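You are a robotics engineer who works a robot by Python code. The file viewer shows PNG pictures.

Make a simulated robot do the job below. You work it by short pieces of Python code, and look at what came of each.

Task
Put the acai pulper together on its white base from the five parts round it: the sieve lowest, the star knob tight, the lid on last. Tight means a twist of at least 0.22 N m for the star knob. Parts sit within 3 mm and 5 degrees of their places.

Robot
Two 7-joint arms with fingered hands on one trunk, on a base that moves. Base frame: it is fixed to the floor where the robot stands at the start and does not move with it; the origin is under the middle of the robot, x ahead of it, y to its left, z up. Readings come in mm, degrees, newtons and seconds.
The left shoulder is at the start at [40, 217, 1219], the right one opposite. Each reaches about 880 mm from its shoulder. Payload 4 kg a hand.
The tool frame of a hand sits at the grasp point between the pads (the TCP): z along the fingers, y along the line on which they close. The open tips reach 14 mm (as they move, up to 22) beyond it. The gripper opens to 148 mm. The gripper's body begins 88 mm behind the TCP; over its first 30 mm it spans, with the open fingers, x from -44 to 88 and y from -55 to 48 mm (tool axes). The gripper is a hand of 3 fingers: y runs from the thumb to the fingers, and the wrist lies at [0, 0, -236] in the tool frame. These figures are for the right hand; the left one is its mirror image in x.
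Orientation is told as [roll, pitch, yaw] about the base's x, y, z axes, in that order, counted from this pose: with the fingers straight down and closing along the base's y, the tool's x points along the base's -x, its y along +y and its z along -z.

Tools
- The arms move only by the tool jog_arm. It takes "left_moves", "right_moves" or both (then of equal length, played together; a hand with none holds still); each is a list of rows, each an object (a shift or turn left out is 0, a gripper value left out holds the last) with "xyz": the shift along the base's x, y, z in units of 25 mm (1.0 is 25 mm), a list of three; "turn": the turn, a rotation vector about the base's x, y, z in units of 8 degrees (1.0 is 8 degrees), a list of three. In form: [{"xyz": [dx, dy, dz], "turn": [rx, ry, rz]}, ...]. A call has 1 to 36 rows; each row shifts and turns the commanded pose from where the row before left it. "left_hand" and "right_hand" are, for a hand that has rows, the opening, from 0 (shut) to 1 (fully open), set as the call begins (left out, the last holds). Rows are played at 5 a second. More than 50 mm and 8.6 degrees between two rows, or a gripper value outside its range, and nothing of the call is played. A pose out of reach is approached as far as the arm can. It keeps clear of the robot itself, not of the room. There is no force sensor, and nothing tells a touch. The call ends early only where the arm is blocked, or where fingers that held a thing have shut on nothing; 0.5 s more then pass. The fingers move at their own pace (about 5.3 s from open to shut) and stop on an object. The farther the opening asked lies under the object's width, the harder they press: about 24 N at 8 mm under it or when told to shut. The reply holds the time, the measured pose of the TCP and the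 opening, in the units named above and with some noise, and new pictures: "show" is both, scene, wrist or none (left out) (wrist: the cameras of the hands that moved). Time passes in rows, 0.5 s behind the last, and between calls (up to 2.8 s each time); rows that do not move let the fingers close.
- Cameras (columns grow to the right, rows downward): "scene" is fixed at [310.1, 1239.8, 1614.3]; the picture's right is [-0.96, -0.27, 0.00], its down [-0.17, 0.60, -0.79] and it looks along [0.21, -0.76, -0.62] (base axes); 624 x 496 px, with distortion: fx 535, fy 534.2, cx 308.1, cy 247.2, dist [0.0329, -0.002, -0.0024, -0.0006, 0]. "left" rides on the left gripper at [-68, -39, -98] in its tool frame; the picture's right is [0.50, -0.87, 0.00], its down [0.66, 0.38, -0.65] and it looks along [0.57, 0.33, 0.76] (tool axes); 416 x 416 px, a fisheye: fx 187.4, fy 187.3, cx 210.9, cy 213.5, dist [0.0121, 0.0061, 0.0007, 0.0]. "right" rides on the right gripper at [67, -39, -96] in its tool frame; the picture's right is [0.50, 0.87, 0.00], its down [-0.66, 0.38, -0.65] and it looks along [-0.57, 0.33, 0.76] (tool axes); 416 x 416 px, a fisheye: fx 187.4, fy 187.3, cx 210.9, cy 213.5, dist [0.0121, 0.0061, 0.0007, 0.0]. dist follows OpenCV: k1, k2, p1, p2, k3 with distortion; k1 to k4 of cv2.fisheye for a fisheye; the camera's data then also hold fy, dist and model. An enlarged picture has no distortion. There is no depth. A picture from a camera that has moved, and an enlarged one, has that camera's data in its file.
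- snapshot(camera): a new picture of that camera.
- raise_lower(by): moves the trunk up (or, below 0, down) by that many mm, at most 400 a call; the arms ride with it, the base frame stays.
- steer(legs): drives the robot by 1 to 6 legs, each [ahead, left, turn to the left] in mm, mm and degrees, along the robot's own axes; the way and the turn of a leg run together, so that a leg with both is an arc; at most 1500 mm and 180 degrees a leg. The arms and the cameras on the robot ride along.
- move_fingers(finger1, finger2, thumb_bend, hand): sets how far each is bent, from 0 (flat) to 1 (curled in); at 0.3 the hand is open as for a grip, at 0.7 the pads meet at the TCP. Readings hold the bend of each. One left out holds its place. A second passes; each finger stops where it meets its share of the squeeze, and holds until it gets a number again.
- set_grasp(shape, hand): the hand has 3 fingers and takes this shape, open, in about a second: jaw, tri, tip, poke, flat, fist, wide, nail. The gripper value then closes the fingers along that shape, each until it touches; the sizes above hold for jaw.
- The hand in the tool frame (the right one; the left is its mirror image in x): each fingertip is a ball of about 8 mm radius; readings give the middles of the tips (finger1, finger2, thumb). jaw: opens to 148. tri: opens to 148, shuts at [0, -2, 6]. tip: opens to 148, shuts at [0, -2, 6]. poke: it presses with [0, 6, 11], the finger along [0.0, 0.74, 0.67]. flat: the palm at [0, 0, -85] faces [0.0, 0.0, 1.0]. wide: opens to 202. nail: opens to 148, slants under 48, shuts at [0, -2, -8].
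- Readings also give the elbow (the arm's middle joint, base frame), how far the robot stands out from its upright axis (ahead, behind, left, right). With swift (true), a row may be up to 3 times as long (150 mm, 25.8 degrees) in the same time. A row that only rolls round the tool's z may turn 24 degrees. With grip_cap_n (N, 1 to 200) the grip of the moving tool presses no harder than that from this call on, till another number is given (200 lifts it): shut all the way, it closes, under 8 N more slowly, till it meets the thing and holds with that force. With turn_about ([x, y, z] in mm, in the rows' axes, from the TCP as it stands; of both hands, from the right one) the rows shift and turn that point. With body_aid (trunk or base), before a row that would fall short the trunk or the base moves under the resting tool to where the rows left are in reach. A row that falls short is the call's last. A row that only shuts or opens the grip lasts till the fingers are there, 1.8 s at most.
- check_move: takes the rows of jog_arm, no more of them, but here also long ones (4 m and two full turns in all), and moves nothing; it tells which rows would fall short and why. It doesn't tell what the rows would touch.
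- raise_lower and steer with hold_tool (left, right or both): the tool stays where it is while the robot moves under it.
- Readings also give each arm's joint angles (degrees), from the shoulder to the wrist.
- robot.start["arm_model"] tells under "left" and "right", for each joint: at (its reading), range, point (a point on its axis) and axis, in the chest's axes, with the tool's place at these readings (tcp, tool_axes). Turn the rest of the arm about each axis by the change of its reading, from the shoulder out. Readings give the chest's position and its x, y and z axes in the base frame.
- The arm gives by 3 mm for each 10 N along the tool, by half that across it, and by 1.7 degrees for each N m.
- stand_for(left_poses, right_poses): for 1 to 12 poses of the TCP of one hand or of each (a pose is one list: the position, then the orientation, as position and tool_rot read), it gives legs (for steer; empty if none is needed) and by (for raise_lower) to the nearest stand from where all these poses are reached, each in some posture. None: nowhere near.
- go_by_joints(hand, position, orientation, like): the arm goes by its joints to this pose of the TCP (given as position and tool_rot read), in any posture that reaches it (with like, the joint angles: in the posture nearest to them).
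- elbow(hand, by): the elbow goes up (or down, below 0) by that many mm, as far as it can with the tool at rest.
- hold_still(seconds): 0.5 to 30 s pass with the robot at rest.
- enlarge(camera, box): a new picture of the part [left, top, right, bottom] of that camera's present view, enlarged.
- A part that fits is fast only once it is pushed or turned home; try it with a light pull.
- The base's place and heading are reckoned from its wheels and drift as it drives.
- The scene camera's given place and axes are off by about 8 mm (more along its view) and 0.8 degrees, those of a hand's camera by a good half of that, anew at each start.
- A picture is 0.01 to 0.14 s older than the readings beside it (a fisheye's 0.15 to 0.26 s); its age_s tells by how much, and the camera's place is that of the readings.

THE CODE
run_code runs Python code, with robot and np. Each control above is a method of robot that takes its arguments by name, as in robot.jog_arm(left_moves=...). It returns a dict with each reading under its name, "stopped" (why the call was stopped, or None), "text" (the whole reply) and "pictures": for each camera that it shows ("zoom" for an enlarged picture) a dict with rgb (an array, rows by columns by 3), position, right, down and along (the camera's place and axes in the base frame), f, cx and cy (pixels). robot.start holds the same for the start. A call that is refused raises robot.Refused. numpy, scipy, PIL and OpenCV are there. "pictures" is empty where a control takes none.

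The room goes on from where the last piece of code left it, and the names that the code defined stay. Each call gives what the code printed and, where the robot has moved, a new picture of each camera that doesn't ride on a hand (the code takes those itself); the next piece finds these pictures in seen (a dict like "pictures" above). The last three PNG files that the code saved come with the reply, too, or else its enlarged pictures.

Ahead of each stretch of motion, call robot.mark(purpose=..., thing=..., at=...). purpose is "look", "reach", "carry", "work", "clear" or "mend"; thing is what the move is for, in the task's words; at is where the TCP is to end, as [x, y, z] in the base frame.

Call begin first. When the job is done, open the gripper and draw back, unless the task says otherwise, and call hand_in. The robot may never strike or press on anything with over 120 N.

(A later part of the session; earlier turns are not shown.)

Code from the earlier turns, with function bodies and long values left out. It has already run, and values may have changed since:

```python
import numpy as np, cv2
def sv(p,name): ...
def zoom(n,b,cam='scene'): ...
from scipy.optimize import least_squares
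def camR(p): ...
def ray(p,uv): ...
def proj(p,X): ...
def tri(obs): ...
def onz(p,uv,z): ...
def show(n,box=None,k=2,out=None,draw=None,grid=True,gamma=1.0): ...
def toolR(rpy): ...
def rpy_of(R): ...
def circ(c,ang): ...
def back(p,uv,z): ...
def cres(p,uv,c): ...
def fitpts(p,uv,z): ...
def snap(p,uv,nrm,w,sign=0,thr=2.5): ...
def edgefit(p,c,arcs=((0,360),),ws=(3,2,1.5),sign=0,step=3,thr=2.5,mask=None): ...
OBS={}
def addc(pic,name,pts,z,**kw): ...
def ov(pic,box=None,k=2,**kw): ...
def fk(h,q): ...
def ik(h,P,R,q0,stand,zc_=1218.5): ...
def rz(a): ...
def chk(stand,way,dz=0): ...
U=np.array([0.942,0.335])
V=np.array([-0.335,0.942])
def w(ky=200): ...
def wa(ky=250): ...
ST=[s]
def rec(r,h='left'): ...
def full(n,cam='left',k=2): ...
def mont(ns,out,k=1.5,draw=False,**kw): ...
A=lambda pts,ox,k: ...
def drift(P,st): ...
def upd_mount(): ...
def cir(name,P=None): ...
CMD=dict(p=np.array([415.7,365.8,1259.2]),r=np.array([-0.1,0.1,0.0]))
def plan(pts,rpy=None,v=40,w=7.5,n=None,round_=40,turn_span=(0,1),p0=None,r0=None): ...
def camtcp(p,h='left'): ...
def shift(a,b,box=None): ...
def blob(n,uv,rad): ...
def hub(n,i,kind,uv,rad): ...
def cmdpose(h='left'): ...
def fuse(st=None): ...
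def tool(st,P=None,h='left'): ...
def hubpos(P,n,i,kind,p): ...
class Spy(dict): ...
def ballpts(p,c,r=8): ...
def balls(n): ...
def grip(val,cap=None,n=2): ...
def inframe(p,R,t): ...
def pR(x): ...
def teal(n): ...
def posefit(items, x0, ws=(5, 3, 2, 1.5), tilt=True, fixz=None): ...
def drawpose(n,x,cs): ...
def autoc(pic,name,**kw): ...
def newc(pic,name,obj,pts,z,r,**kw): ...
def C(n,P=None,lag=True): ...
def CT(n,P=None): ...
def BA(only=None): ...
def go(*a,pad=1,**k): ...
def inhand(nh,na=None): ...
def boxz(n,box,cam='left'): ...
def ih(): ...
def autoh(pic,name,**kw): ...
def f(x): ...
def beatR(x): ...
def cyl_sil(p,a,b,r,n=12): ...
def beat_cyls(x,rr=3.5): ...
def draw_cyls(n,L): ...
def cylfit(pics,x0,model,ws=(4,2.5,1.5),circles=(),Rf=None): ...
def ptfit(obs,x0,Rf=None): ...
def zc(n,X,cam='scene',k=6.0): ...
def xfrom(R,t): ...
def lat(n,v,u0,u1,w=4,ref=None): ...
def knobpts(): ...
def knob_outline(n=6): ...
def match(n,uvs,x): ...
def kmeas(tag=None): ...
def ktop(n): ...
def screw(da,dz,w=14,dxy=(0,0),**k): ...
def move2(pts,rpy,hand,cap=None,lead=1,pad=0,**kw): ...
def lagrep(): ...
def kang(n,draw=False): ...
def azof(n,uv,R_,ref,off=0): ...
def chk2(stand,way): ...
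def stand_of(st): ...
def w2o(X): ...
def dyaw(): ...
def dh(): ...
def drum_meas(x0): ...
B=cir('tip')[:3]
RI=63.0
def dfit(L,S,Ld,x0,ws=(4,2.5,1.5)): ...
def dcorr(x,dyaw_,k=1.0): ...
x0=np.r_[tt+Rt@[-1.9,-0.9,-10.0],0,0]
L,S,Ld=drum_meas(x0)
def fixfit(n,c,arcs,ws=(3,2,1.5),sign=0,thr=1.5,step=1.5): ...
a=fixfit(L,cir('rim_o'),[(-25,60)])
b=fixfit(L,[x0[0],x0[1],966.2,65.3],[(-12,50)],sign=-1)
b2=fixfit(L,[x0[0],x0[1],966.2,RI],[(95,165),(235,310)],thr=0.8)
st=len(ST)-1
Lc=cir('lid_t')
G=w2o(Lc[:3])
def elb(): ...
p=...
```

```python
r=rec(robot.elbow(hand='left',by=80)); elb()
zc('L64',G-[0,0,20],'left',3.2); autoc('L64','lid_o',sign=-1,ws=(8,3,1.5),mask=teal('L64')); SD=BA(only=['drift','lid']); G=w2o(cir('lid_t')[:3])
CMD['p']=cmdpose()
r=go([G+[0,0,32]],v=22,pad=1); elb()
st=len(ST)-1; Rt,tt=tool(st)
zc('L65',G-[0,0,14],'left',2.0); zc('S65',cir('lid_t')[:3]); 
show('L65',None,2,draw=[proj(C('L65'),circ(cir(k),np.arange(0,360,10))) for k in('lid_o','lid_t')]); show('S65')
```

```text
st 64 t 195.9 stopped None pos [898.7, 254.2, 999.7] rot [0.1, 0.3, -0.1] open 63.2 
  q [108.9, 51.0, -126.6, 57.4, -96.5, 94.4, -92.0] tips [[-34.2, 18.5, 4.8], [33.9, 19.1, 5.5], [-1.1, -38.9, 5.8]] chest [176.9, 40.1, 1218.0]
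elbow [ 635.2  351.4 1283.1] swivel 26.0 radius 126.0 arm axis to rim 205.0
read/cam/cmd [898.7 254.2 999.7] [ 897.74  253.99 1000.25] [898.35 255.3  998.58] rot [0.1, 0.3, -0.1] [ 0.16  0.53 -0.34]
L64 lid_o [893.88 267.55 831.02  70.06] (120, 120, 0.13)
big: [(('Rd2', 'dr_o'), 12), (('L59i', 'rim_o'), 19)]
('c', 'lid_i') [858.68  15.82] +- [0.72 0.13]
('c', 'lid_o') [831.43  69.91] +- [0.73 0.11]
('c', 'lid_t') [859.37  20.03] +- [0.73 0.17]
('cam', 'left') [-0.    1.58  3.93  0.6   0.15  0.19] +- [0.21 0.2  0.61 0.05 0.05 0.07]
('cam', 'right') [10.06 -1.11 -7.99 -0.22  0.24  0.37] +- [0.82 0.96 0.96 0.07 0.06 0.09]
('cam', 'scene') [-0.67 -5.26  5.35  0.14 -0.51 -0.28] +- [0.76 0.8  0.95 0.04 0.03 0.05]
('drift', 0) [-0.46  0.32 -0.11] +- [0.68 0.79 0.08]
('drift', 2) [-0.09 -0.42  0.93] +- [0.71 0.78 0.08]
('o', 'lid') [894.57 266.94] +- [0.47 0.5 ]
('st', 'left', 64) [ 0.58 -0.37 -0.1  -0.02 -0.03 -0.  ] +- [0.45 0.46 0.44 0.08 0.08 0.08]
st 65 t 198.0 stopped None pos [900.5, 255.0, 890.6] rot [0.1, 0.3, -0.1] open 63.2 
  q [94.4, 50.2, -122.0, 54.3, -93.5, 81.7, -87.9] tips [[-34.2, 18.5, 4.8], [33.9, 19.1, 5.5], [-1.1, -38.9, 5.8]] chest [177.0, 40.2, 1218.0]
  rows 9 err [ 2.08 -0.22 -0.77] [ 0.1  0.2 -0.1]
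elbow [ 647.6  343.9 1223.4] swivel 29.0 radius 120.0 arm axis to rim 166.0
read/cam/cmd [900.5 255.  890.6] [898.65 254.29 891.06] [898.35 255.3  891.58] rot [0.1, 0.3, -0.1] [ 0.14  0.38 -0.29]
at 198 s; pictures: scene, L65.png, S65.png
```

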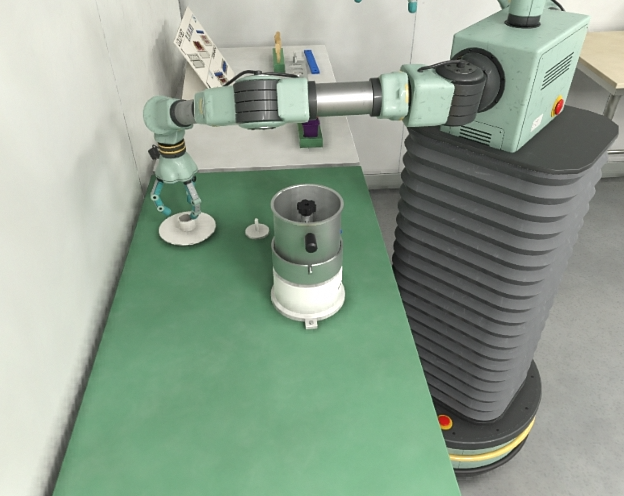

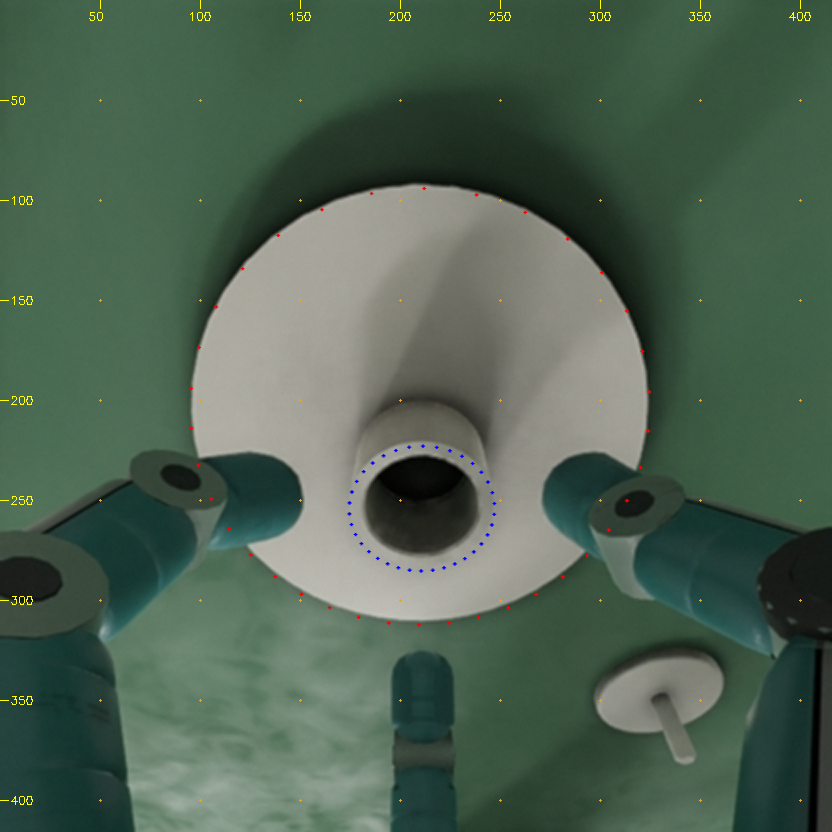

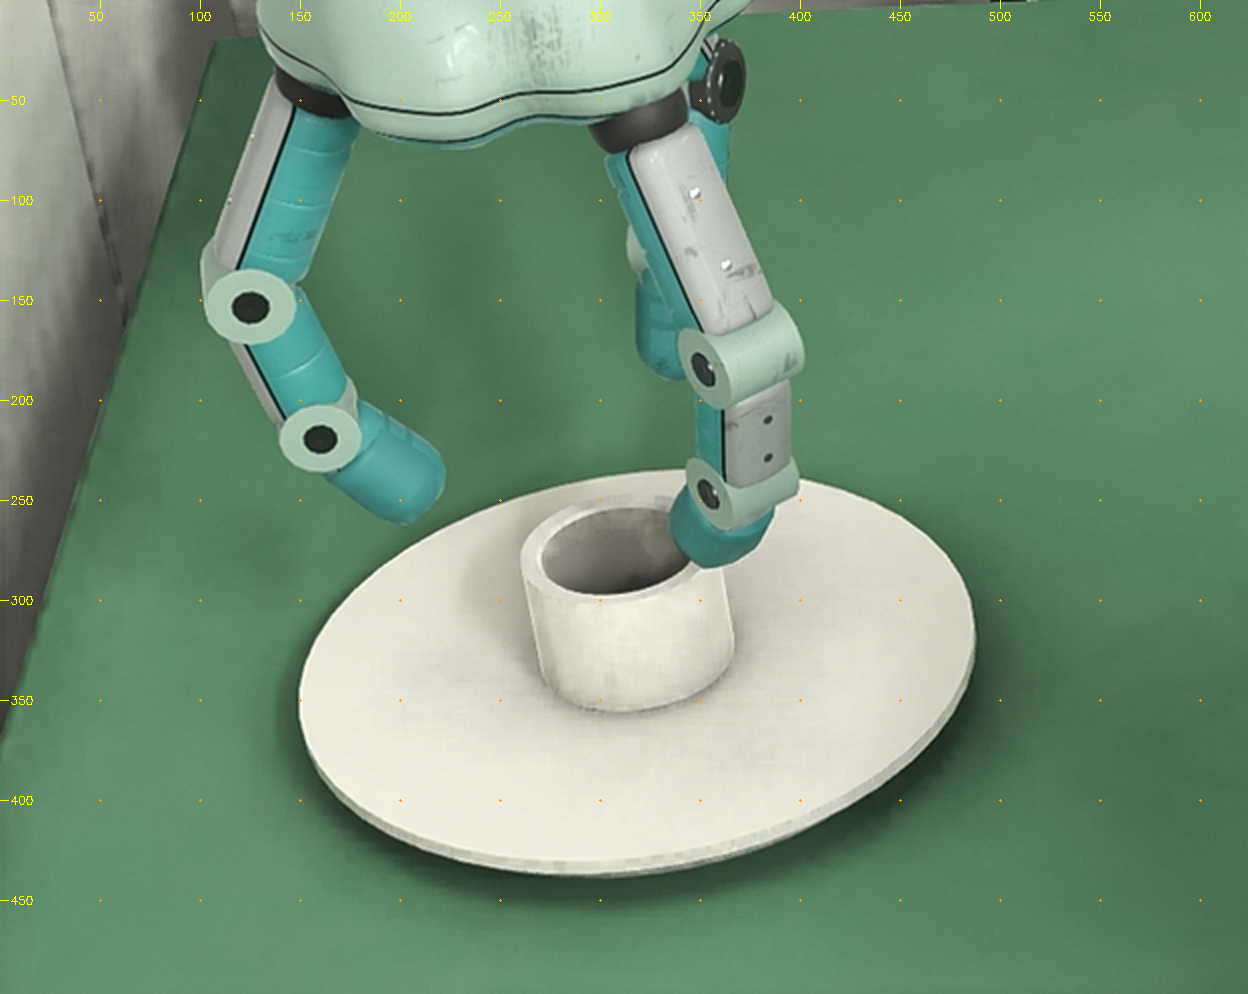

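```python
import inspect
full('L65b','left') if 'cam' in inspect.signature(full).parameters else None
show('L65',k=2,out='a')
zc('Z65',[894,267,860],k=4); show('Z65',k=1.5,out='b')
print(ST[-1]['text'])
```

```text
time: 198.0
left_position: [900.5, 255.0, 890.6]
left_tool_rot: [0.1, 0.3, -0.1]
left_opening: 63.2
left_shape: jaw
left_bend: [0.53, 0.53, 0.53]
left_fingertips: [[-34.2, 18.5, 4.8], [33.9, 19.1, 5.5], [-1.1, -38.9, 5.8]]
left_joint angles: [94.4, 50.2, -122.0, 54.3, -93.5, 81.7, -87.9]
left_elbow: [647.6, 343.9, 1223.4]
right_position: [464.1, -69.9, 1312.5]
right_tool_rot: [-0.2, 0.2, -26.1]
right_opening: 147.8
right_shape: jaw
right_bend: [0.3, 0.3, 0.3]
right_fingertips: [[70.5, 40.9, 5.5], [-71.5, 41.1, 5.9], [-0.9, -81.5, 6.2]]
right_joint angles: [129.6, 7.8, -73.9, 93.2, -96.9, 132.9, 138.1]
right_elbow: [351.1, -310.1, 1459.1]
left joints allow a turn about the tool's z of: [80.0, -260.0]
trunk travel left (down, up): [-388.0, 117.0]
robot x, y, heading: [169.0, 39.6, -26.2]
stands out: [669.0, 276.0, 580.0, 297.0]
chest position: [177.0, 40.2, 1218.0]
chest axes: [[0.8977, -0.4406, -0.0044], [0.4406, 0.8977, -0.002], [0.0048, -0.0001, 1.0]]
at 198 s; pictures: L65b.png, a.png, b.png
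```

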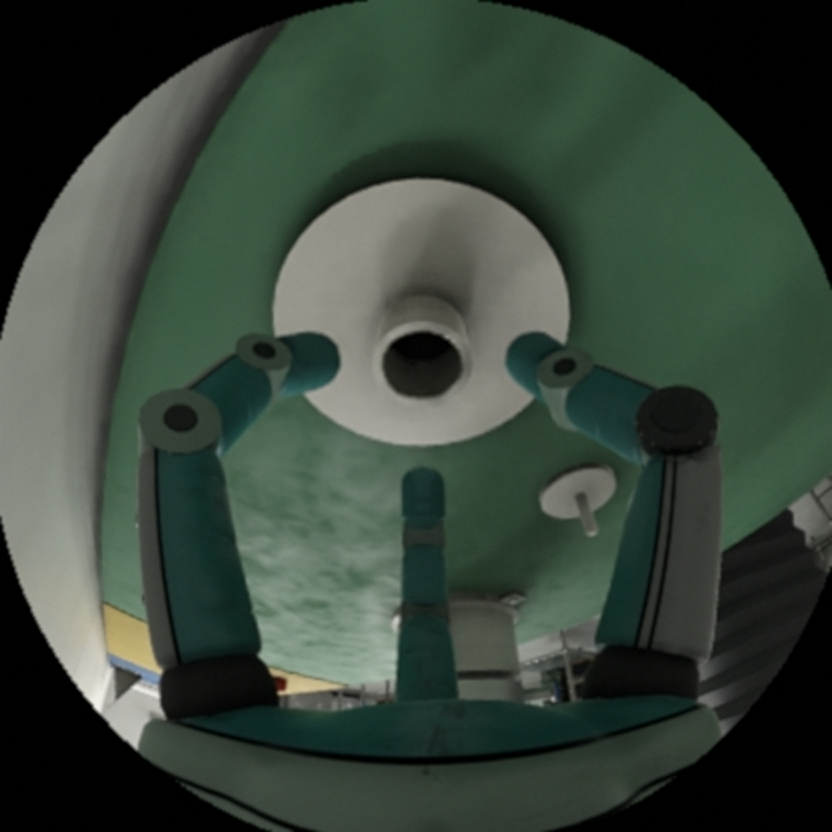

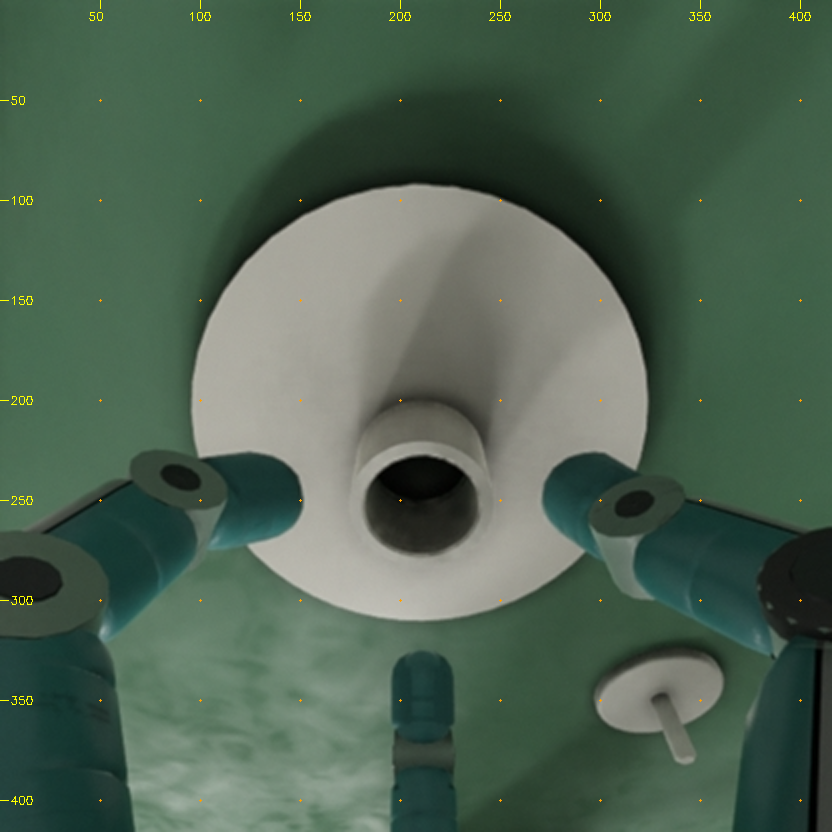

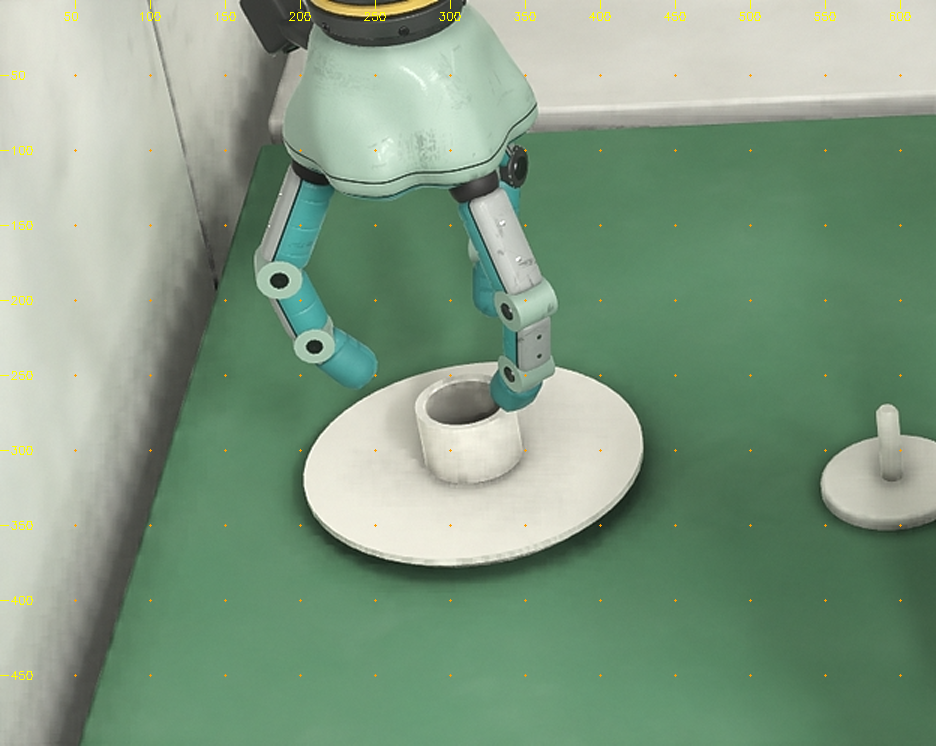

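```python
robot.mark(purpose='reach',thing='lid',at=[898.8,255.0,851.5])
r=go([[898.8,255.0,851.5]],v=14,pad=0)
r=grip(0,24,n=3)
elb()
full('L67','left'); zc('Z67',[894,267,850],k=5); show('Z67',k=1.5,out='b')
```

```text
st 66 t 199.5 stopped None pos [900.0, 255.1, 852.0] rot [0.1, 0.3, -0.1] open 63.2 
  q [88.5, 48.6, -120.1, 50.4, -91.7, 77.8, -88.4] tips [[-34.2, 18.5, 4.8], [33.9, 19.1, 5.5], [-1.1, -38.9, 5.8]] chest [177.0, 40.1, 1218.0]
  rows 5 err [1.2 0.1 0.5] [ 0.1  0.2 -0.1]
st 67 t 202.4 stopped None pos [899.7, 254.8, 852.0] rot [0.1, 0.3, -0.1] open 35.6 
  q [88.6, 48.7, -120.1, 50.7, -91.8, 77.7, -88.1] tips [[-21.7, 12.0, 5.6], [21.7, 13.2, 4.3], [0.1, -22.8, 4.8]] chest [177.1, 40.2, 1218.0]
elbow [ 648.5  335.9 1197.7] swivel 29.0 radius 111.0 arm axis to rim 146.0
at 202 s; pictures: scene, L67.png, b.png
```

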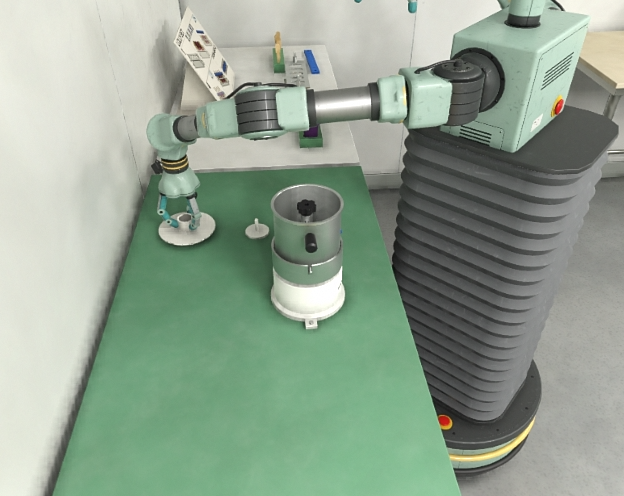

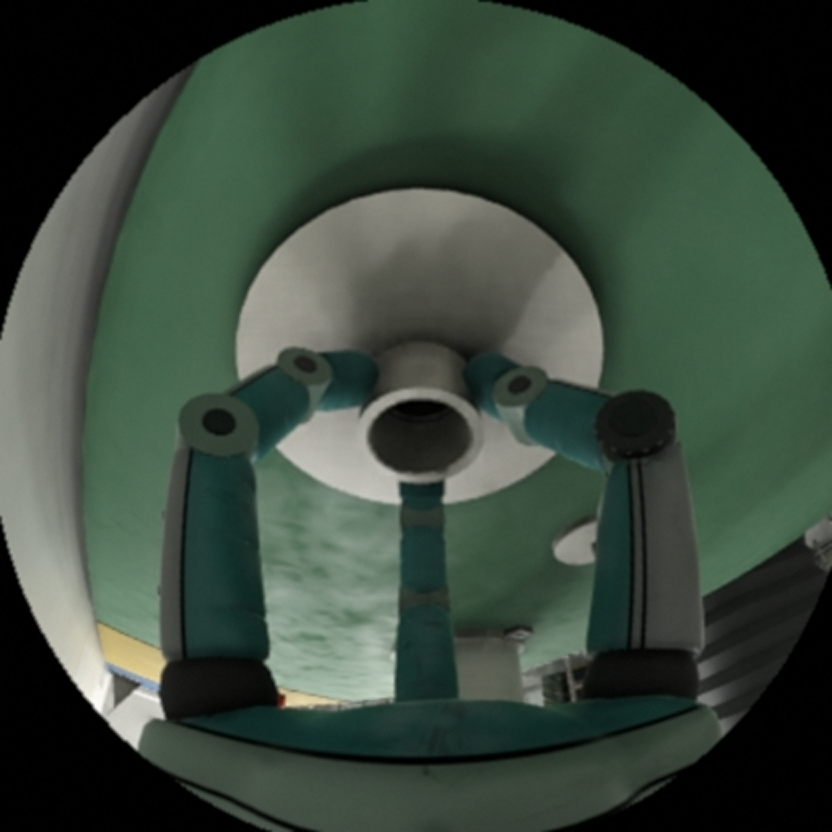

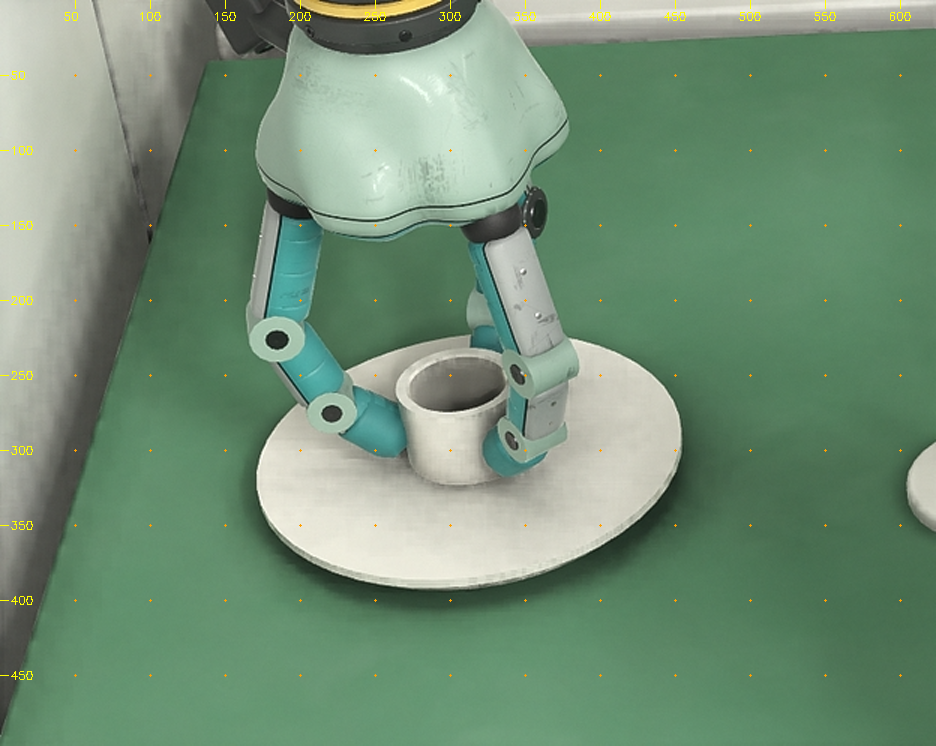

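```python
print(cir('lid_o'),cir('lid_t'),cir('lid_i'))
zc('L67z',np.array(ST[-1]['left_position'])+[0,0,-15],cam='left',k=1.9)
items=lambda n:[(n,0,70,0,None),(n,28,15.8,0,None)]
x67=posefit([('L67z',0,70,0,None),('L67z',28,15.8,0,None),('Z67',0,70,0,[(190,380)]),('Z67',28,15.8,0,None)],[894.6,266.9,831.4,0,0])
R,t=tool(67); print('in hand',x67[:3]-t, rpy_of(R))
show('L67z',k=2,out='a',draw=drawpose('L67z',x67,[(0,70),(28,15.8),(28,20)]))
show('Z67',k=1.5,out='b',draw=drawpose('Z67',x67,[(0,70),(28,15.8),(28,20)]))
print(w2o([B[0]-0.85,B[1]-0.55,1059.2]))
```

```text
[894.57 266.94 831.43  69.91] [894.57 266.94 859.37  20.03] [894.57 266.94 858.68  15.82]
read/cam/cmd [899.7 254.8 852. ] [900.22 255.08 851.19] [899.43 254.4  851.77] rot [0.1, 0.3, -0.1] [ 0.05  0.38 -0.24]
pose [895.56 267.83 831.19  -0.41   0.26] [(68, 0.24, 0.26), (70, -0.03, 0.14), (35, 0.38, 0.39), (87, -0.18, 0.43)]
in hand [ -0.35   1.38 -20.44] [0.08 0.34 0.76]
[ 546.11  411.17 1059.2 ]
at 202 s; pictures: scene, a.png, b.png
```

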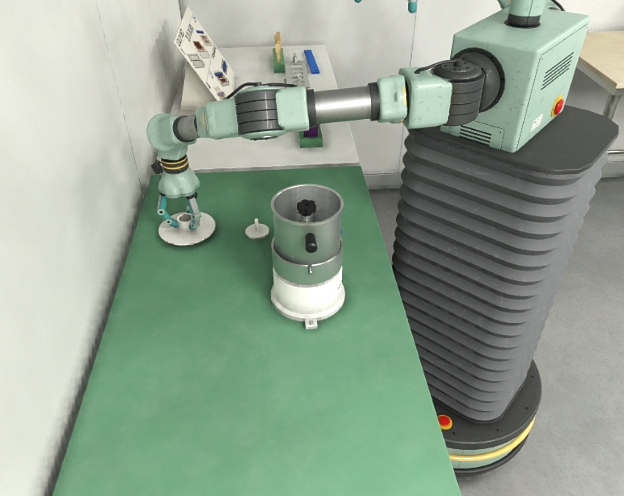

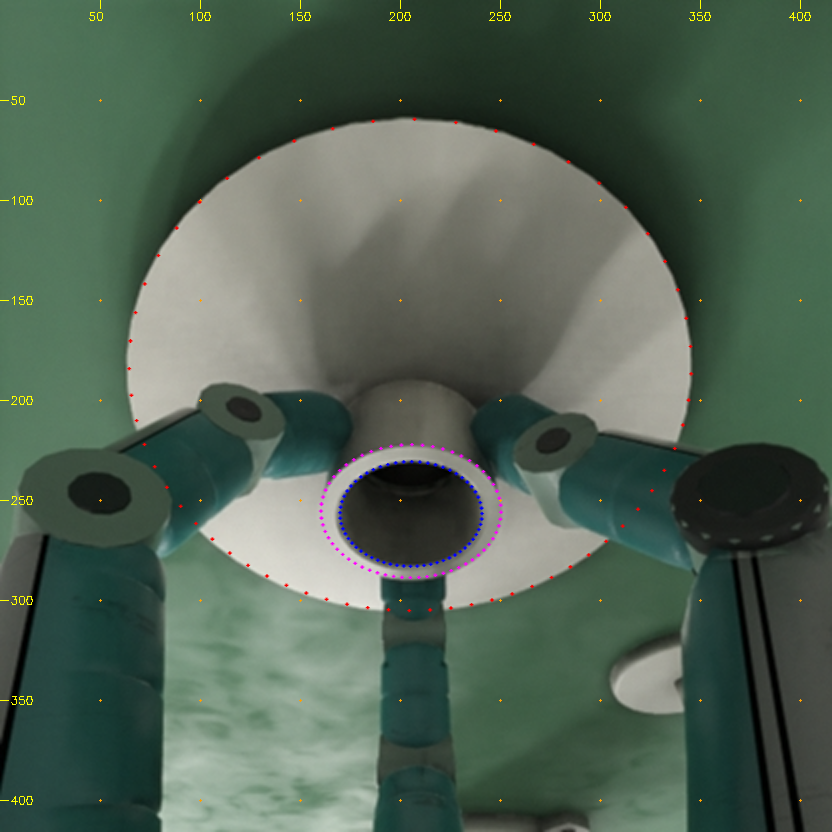

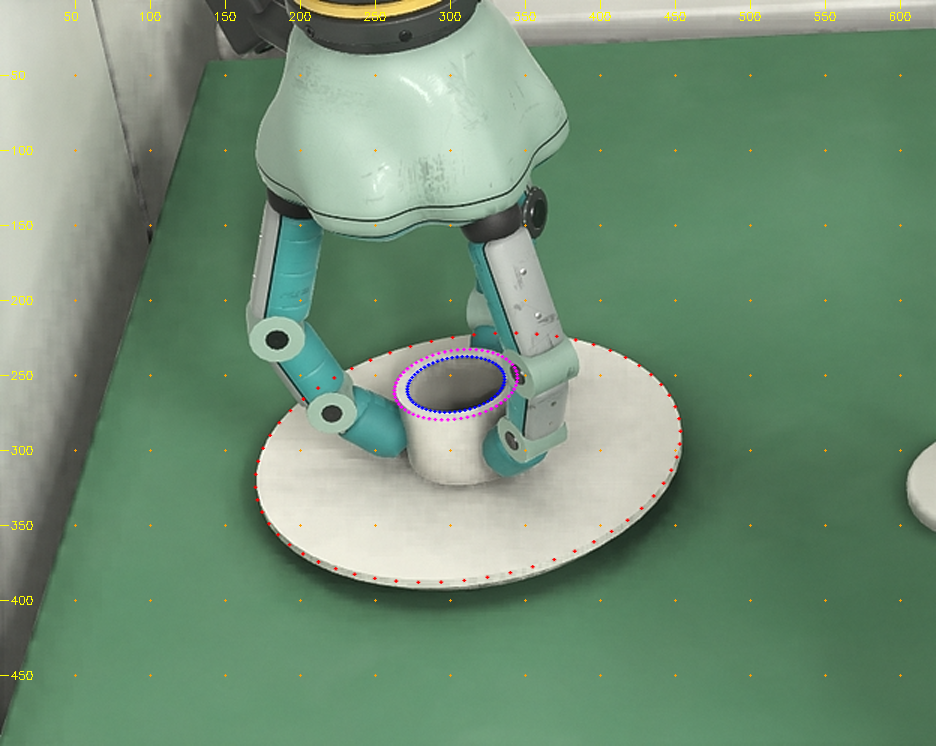

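```python
robot.mark(purpose='carry',thing='lid',at=[545.5,410.0,1083])
r=go([[896,256,890],[885,262,940]],v=16)
elb()
zc('L68z',np.array(ST[-1]['left_position'])+[0,0,-15],cam='left',k=1.9)
R,t=tool(68)
zc('Z68',t+[0,0,-10],k=5)
x68=posefit([('L68z',0,70,0,None),('L68z',28,15.8,0,None),('Z68',0,70,0,[(190,380)]),('Z68',28,15.8,0,None)],np.r_[t+[-0.35,1.38,-20.44],0,0])
print('in hand',x68[:3]-t, rpy_of(R))
show('L68z',k=2,out='a',draw=drawpose('L68z',x68,[(0,70),(28,15.8),(28,20)]))
show('Z68',k=1.5,out='b',draw=drawpose('Z68',x68,[(0,70),(28,15.8),(28,20)]))
```

```text
st 68 t 204.6 stopped None pos [884.6, 261.0, 939.5] rot [0.2, 0.4, -0.2] open 35.3 
  q [102.5, 54.4, -123.5, 62.7, -97.7, 87.0, -85.9] tips [[-21.7, 12.0, 5.6], [21.7, 13.2, 4.3], [0.1, -22.8, 4.8]] chest [177.1, 40.3, 1218.0]
  rows 10 err [-0.4 -1.  -0.5] [ 0.2  0.3 -0.2]
elbow [ 634.3  369.8 1250.1] swivel 24.0 radius 139.0 arm axis to rim 182.0
read/cam/cmd [884.6 261.  939.5] [884.94 261.27 940.05] [885.52 261.39 940.27] rot [0.2, 0.4, -0.2] [ 0.11  0.4  -0.32]
pose [880.98 274.45 919.85   0.19   0.44] [(70, 0.33, 0.33), (56, 0.06, 0.14), (35, 0.74, 0.74), (88, -0.07, 0.25)]
in hand [ -0.2    1.69 -20.18] [0.16 0.4  0.67]
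at 205 s; pictures: scene, a.png, b.png
```

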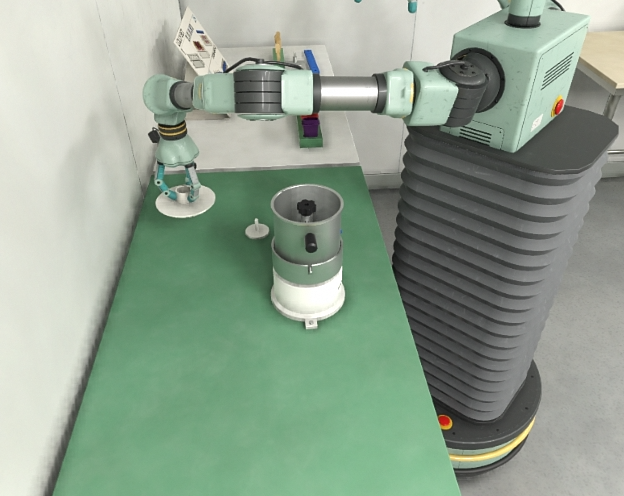

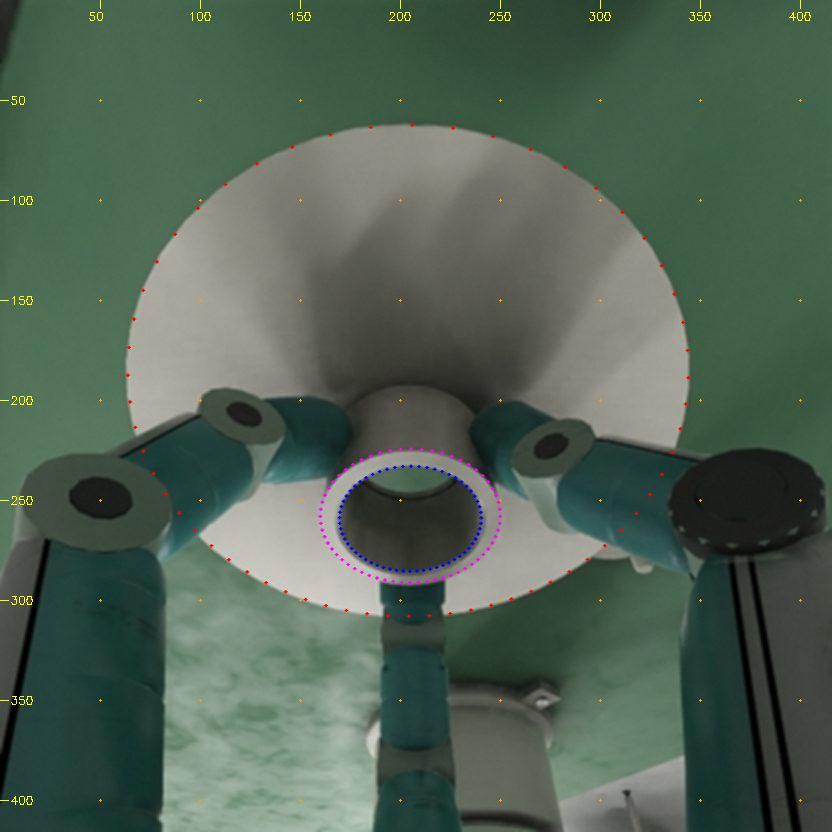

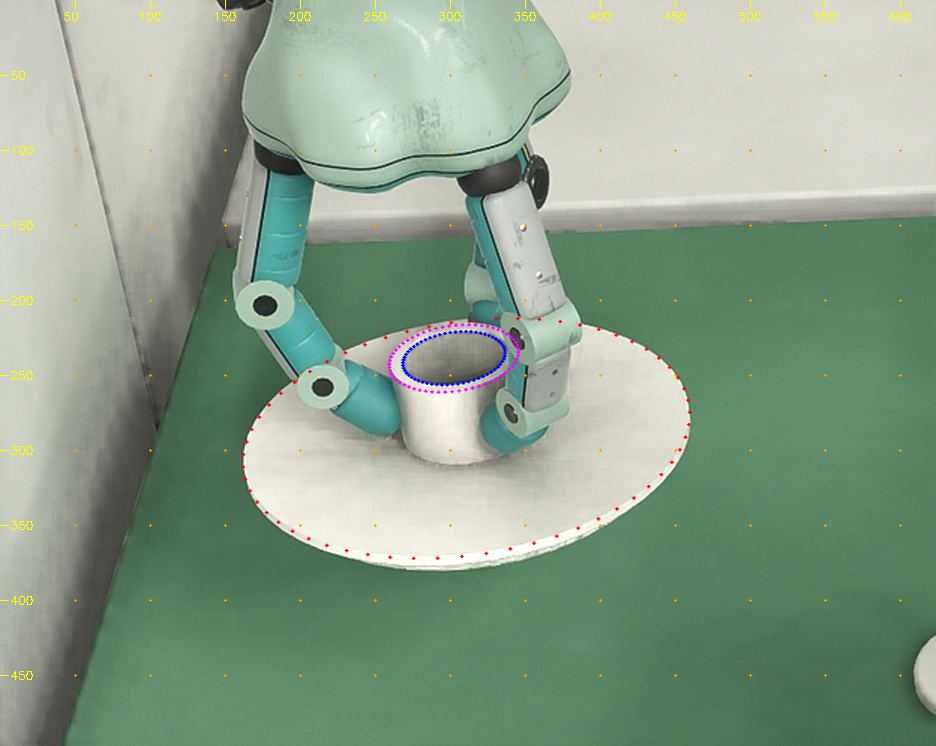

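```python
r=go([[840,285,1122],[560,403.5,1122],[545.8,409.7,1100]],rpy=[-0.1,-0.1,0],v=32,round_=110)
elb()
k=len(ST)-1
R,t=tool(k)
zc('L69z',np.array(ST[-1]['left_position'])+[0,0,-15],cam='left',k=1.9)
zc('Z69',t+[0,0,-35],k=5.5)
x69=posefit([('L69z',0,70,0,None),('L69z',28,15.8,0,None),('Z69',0,70,0,[(190,380)]),('Z69',28,15.8,0,None)],np.r_[t+[-0.35,1.38,-20.44],0,0])
print('in hand',x69[:3]-t, rpy_of(R),'vs B',x69[:2]-B[:2])
show('L69z',k=2,out='a',draw=drawpose('L69z',x69,[(0,70),(28,15.8),(28,20)]))
show('Z69',k=1.8,out='b',draw=drawpose('Z69',x69,[(0,70),(28,15.8),(28,20)]))
```

```text
st 69 t 210.3 stopped None pos [546.1, 411.0, 1100.0] rot [0.0, 0.2, -0.2] open 35.2 
  q [97.5, 111.5, -66.8, 131.2, -134.3, 151.7, -104.1] tips [[-21.3, 12.9, 5.4], [21.0, 14.7, 5.3], [-0.3, -22.4, 5.1]] chest [172.5, 41.3, 1218.1]
  rows 20 err [0.3 1.3 0. ] [ 0.1  0.3 -0.2]
elbow [ 357.2  580.  1216.4] swivel -20.0 radius 268.0 arm axis to rim 214.0
read/cam/cmd [ 546.1  411.  1100. ] [ 545.76  409.75 1100.74] [ 546.02  408.98 1100.73] rot [0.0, 0.2, -0.2] [-0.05  0.23 -0.37]
pose [ 539.46  417.46 1080.15   -0.29    0.21] [(66, 0.42, 0.42), (62, 0.04, 0.15), (33, 0.27, 0.43), (90, -0.25, 0.38)]
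in hand [ -0.17   1.82 -20.42] [-0.03  0.21  0.65] vs B [-1.16 -0.23]
at 210 s; pictures: scene, a.png, b.png
```

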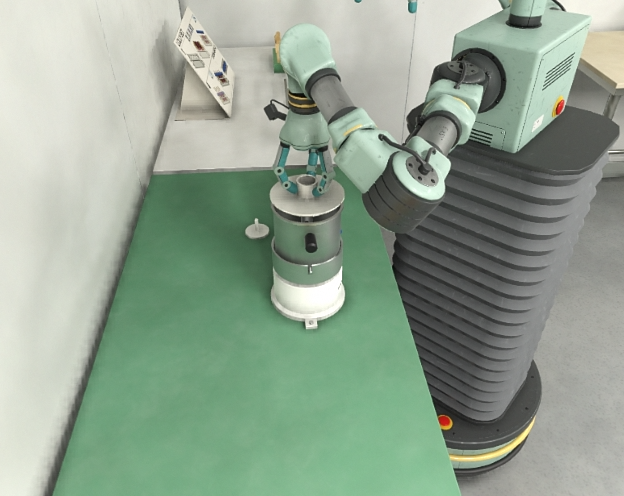

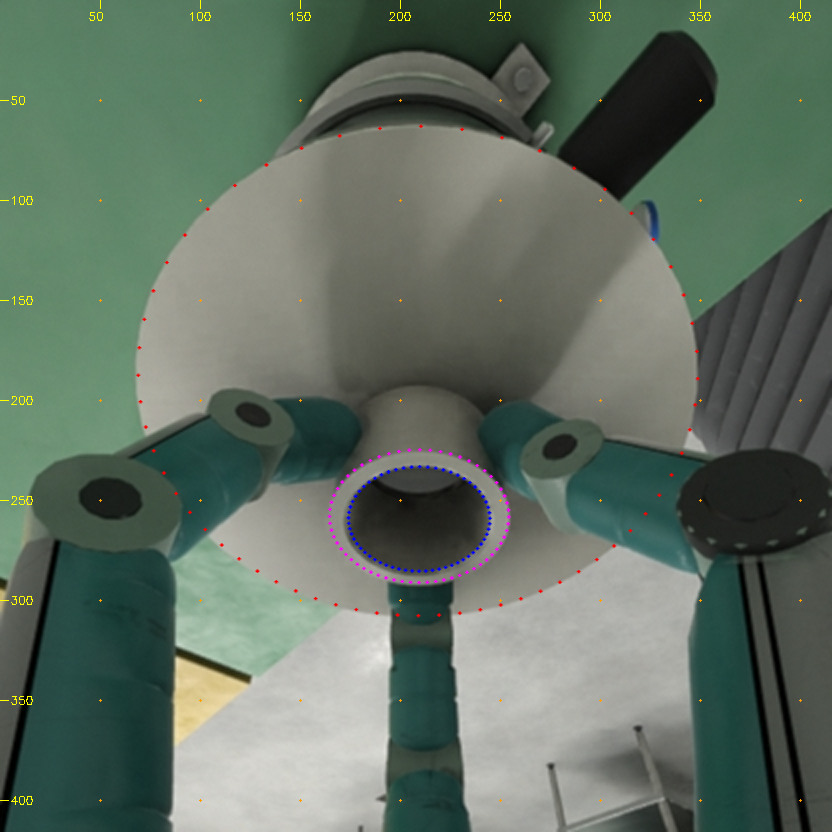

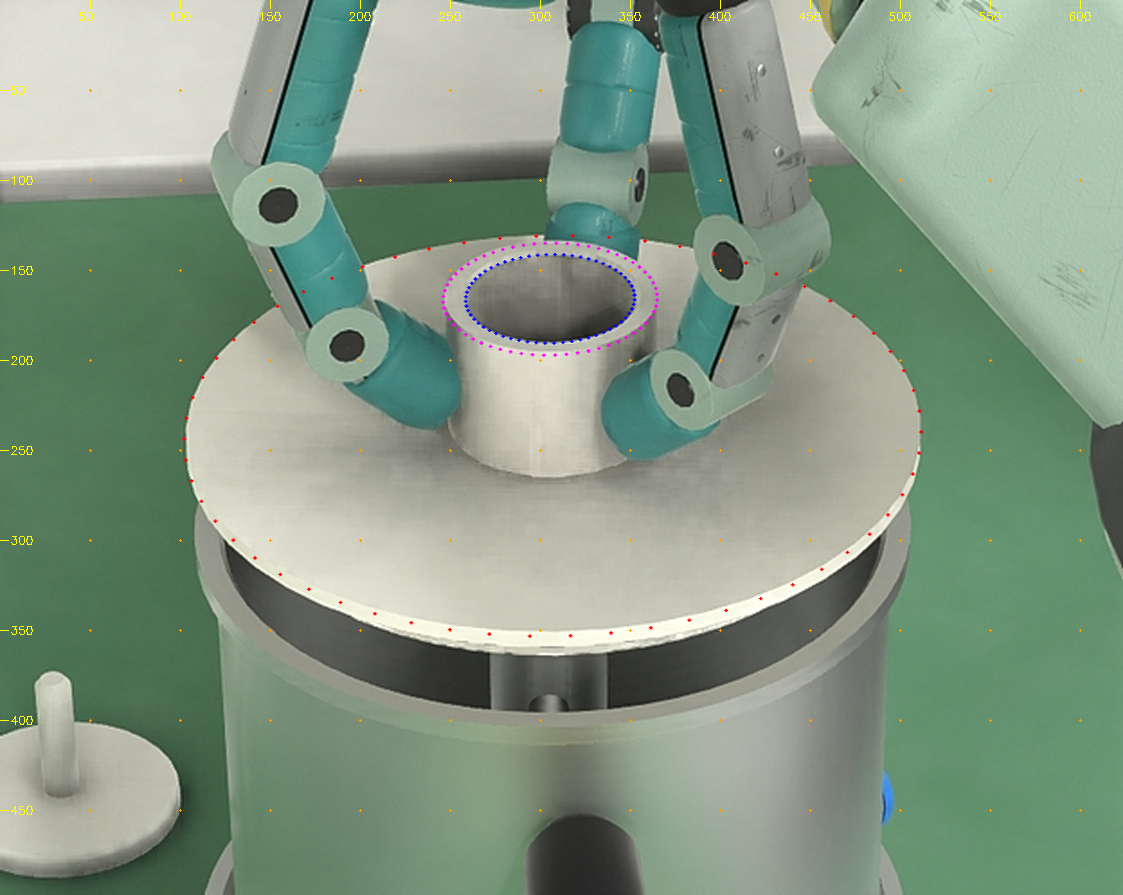

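```python
d0=[B[0]-0.85,B[1]-0.55,1059.2]
ang=np.arange(0,360,30)
print(np.c_[ang,proj(C('Z69'),circ(d0+[68.84],ang)),proj(C('L69z'),circ(d0+[68.84],ang))].round())
```

```text
[[  0. 118. 259. 131.  85.]
 [ 30. 112. 316.  90. 144.]
 [ 60. 160. 368.  92. 204.]
 [ 90. 251. 398. 120. 249.]
 [120. 359. 398. 162. 275.]
 [150. 451. 366. 209. 284.]
 [180. 501. 314. 255. 275.]
 [210. 496. 257. 297. 249.]
 [240. 443. 211. 325. 205.]
 [270. 356. 185. 327. 145.]
 [300. 259. 186. 287.  86.]
 [330. 172. 212. 210.  60.]]
at 210 s; pictures: none, as the robot has not moved
```

```python
c1=fixfit('Z69',d0+[68.84],[(15,42),(168,195)])
c2=fixfit('Z69',d0+[63.2],[(30,90),(120,180)])
show('Z69',k=1.8,out='b',draw=[proj(C('Z69'),circ(c1,np.arange(0,360,5))),proj(C('Z69'),circ(c2,np.arange(0,360,5)))])
show('L69z',[110,10,310,130],k=5,out='a',draw=[proj(C('L69z'),circ(d0+[68.84],np.arange(0,360,5))),proj(C('L69z'),circ(d0+[63.2],np.arange(0,360,5)))]+drawpose('L69z',x69,[(0,70)]),gamma=0.7)
```

```text
Z69 [  -1.06    0.28 1059.2    68.84] 32 36 0.11
Z69 [  -1.14    1.26 1059.2    63.2 ] 16 80 0.05
at 210 s; pictures: b.png, a.png
```

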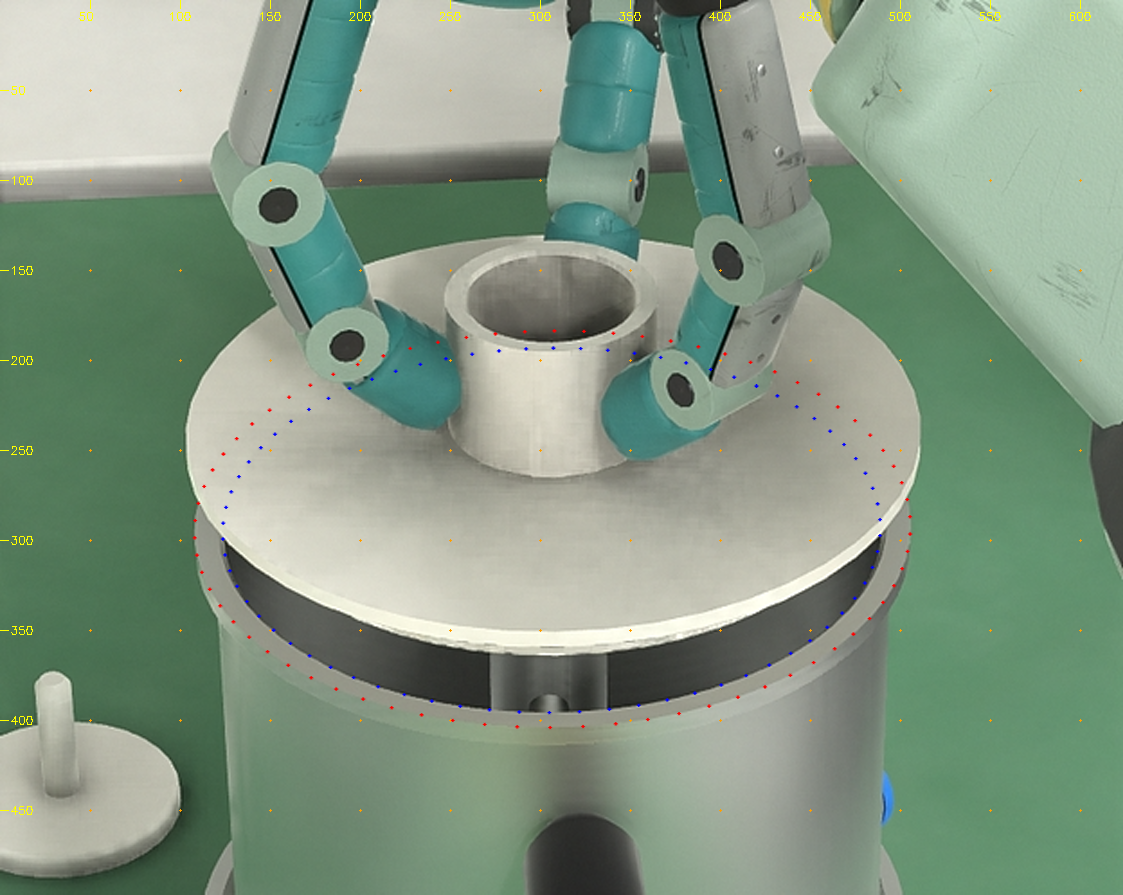

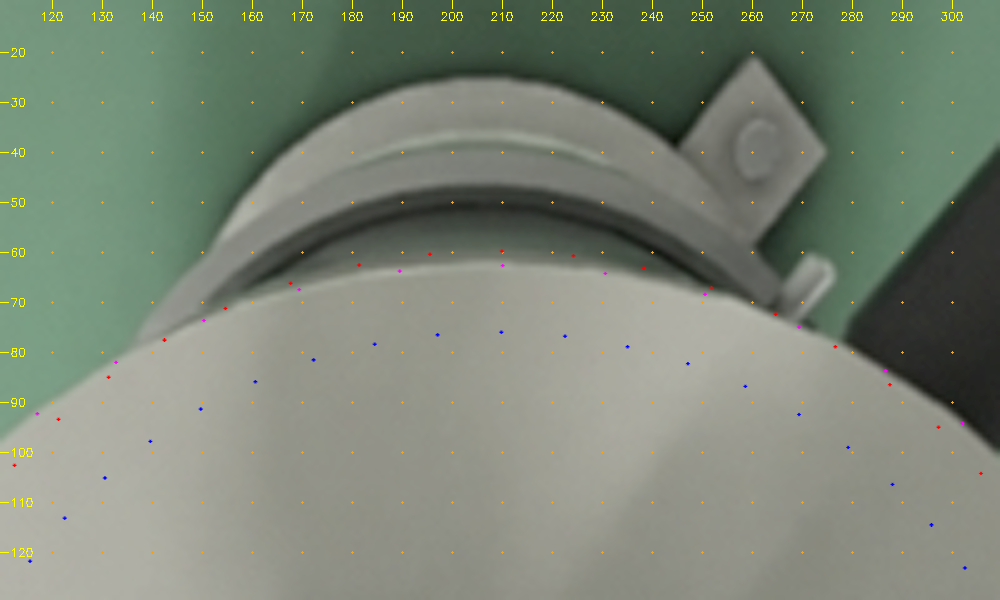

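```python
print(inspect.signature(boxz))
X=w2o(circ(d0+[68.84],np.array([330.]))[0])
zc('L69r',X,cam='left',k=6)
show('L69r',k=2.4,out='a',draw=[proj(C('L69r'),circ(d0+[68.84],np.arange(0,360,5))),proj(C('L69r'),circ(cir('rim_o'),np.arange(0,360,5)))]+drawpose('L69r',x69,[(0,70)]),gamma=0.7)
```

```text
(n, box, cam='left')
at 210 s; pictures: a.png
```

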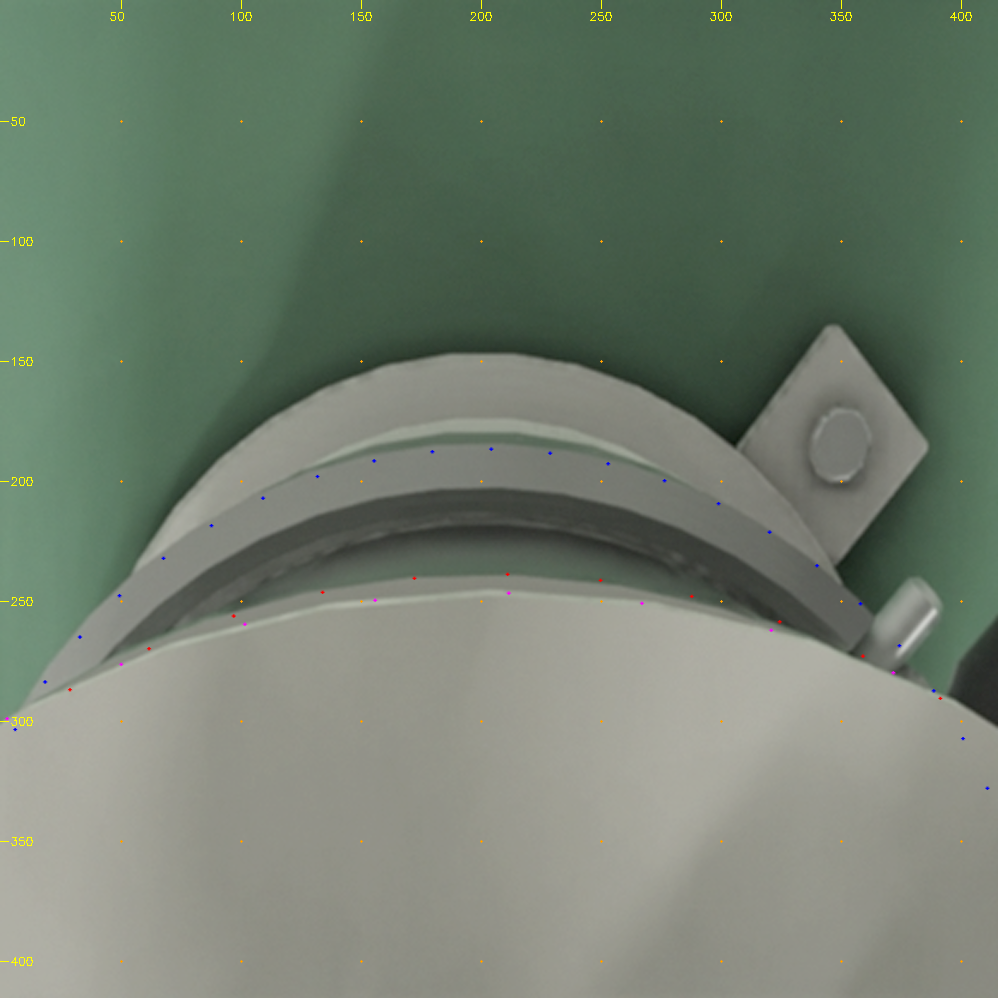

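```python
r=go([[546.1,409.7,1081.8]],rpy=[-0.05,-0.2,0],v=4)
def lidm(n):
    k=len(ST)-1; R,t=tool(k)
    zc('L%dz'%k,np.array(ST[-1]['left_position'])+[0,0,-15],cam='left',k=1.9)
    zc('Z%d'%k,[B[0],B[1],1062],k=5.5)
    x=posefit([('L%dz'%k,0,70,0,None),('L%dz'%k,28,15.8,0,None),('Z%d'%k,0,70,0,[(190,380)]),('Z%d'%k,28,15.8,0,None)],np.r_[t+[-0.2,1.7,-20.44],0,0] if n is None else n)
    print('in hand',x[:3]-t, rpy_of(R),'vs B',x[:2]-B[:2])
    show('L%dz'%k,k=2,out='a',draw=drawpose('L%dz'%k,x,[(0,70),(28,15.8),(28,20)]))
    show('Z%d'%k,k=1.8,out='b',draw=drawpose('Z%d'%k,x,[(0,70),(28,15.8),(28,20)]))
    return x
x70=lidm(None)
```

```text
st 70 t 212.3 stopped None pos [545.5, 408.5, 1082.4] rot [0.1, -0.3, -0.2] open 35.5 
  q [93.1, 113.4, -67.7, 132.8, -127.7, 140.2, -96.3] tips [[-21.3, 13.5, 5.3], [21.0, 14.7, 5.3], [-0.3, -22.4, 5.1]] chest [175.3, 41.8, 1216.4]
  rows 9 err [-0.6 -1.2  0.6] [ 0.15 -0.1  -0.2 ]
read/cam/cmd [ 545.5  408.5 1082.4] [ 546.07  408.83 1082.35] [ 545.89  408.77 1082.44] rot [0.1, -0.3, -0.2] [ 0.1  -0.09 -0.31]
pose [ 539.75  417.16 1062.79   -0.36    0.07] [(70, -0.15, 0.26), (67, -0.08, 0.26), (34, 0.57, 0.69), (90, -0.08, 0.22)]
in hand [  0.18   2.47 -19.62] [ 0.1  -0.2   0.68] vs B [-0.88 -0.53]
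at 212 s; pictures: scene, a.png, b.png
```

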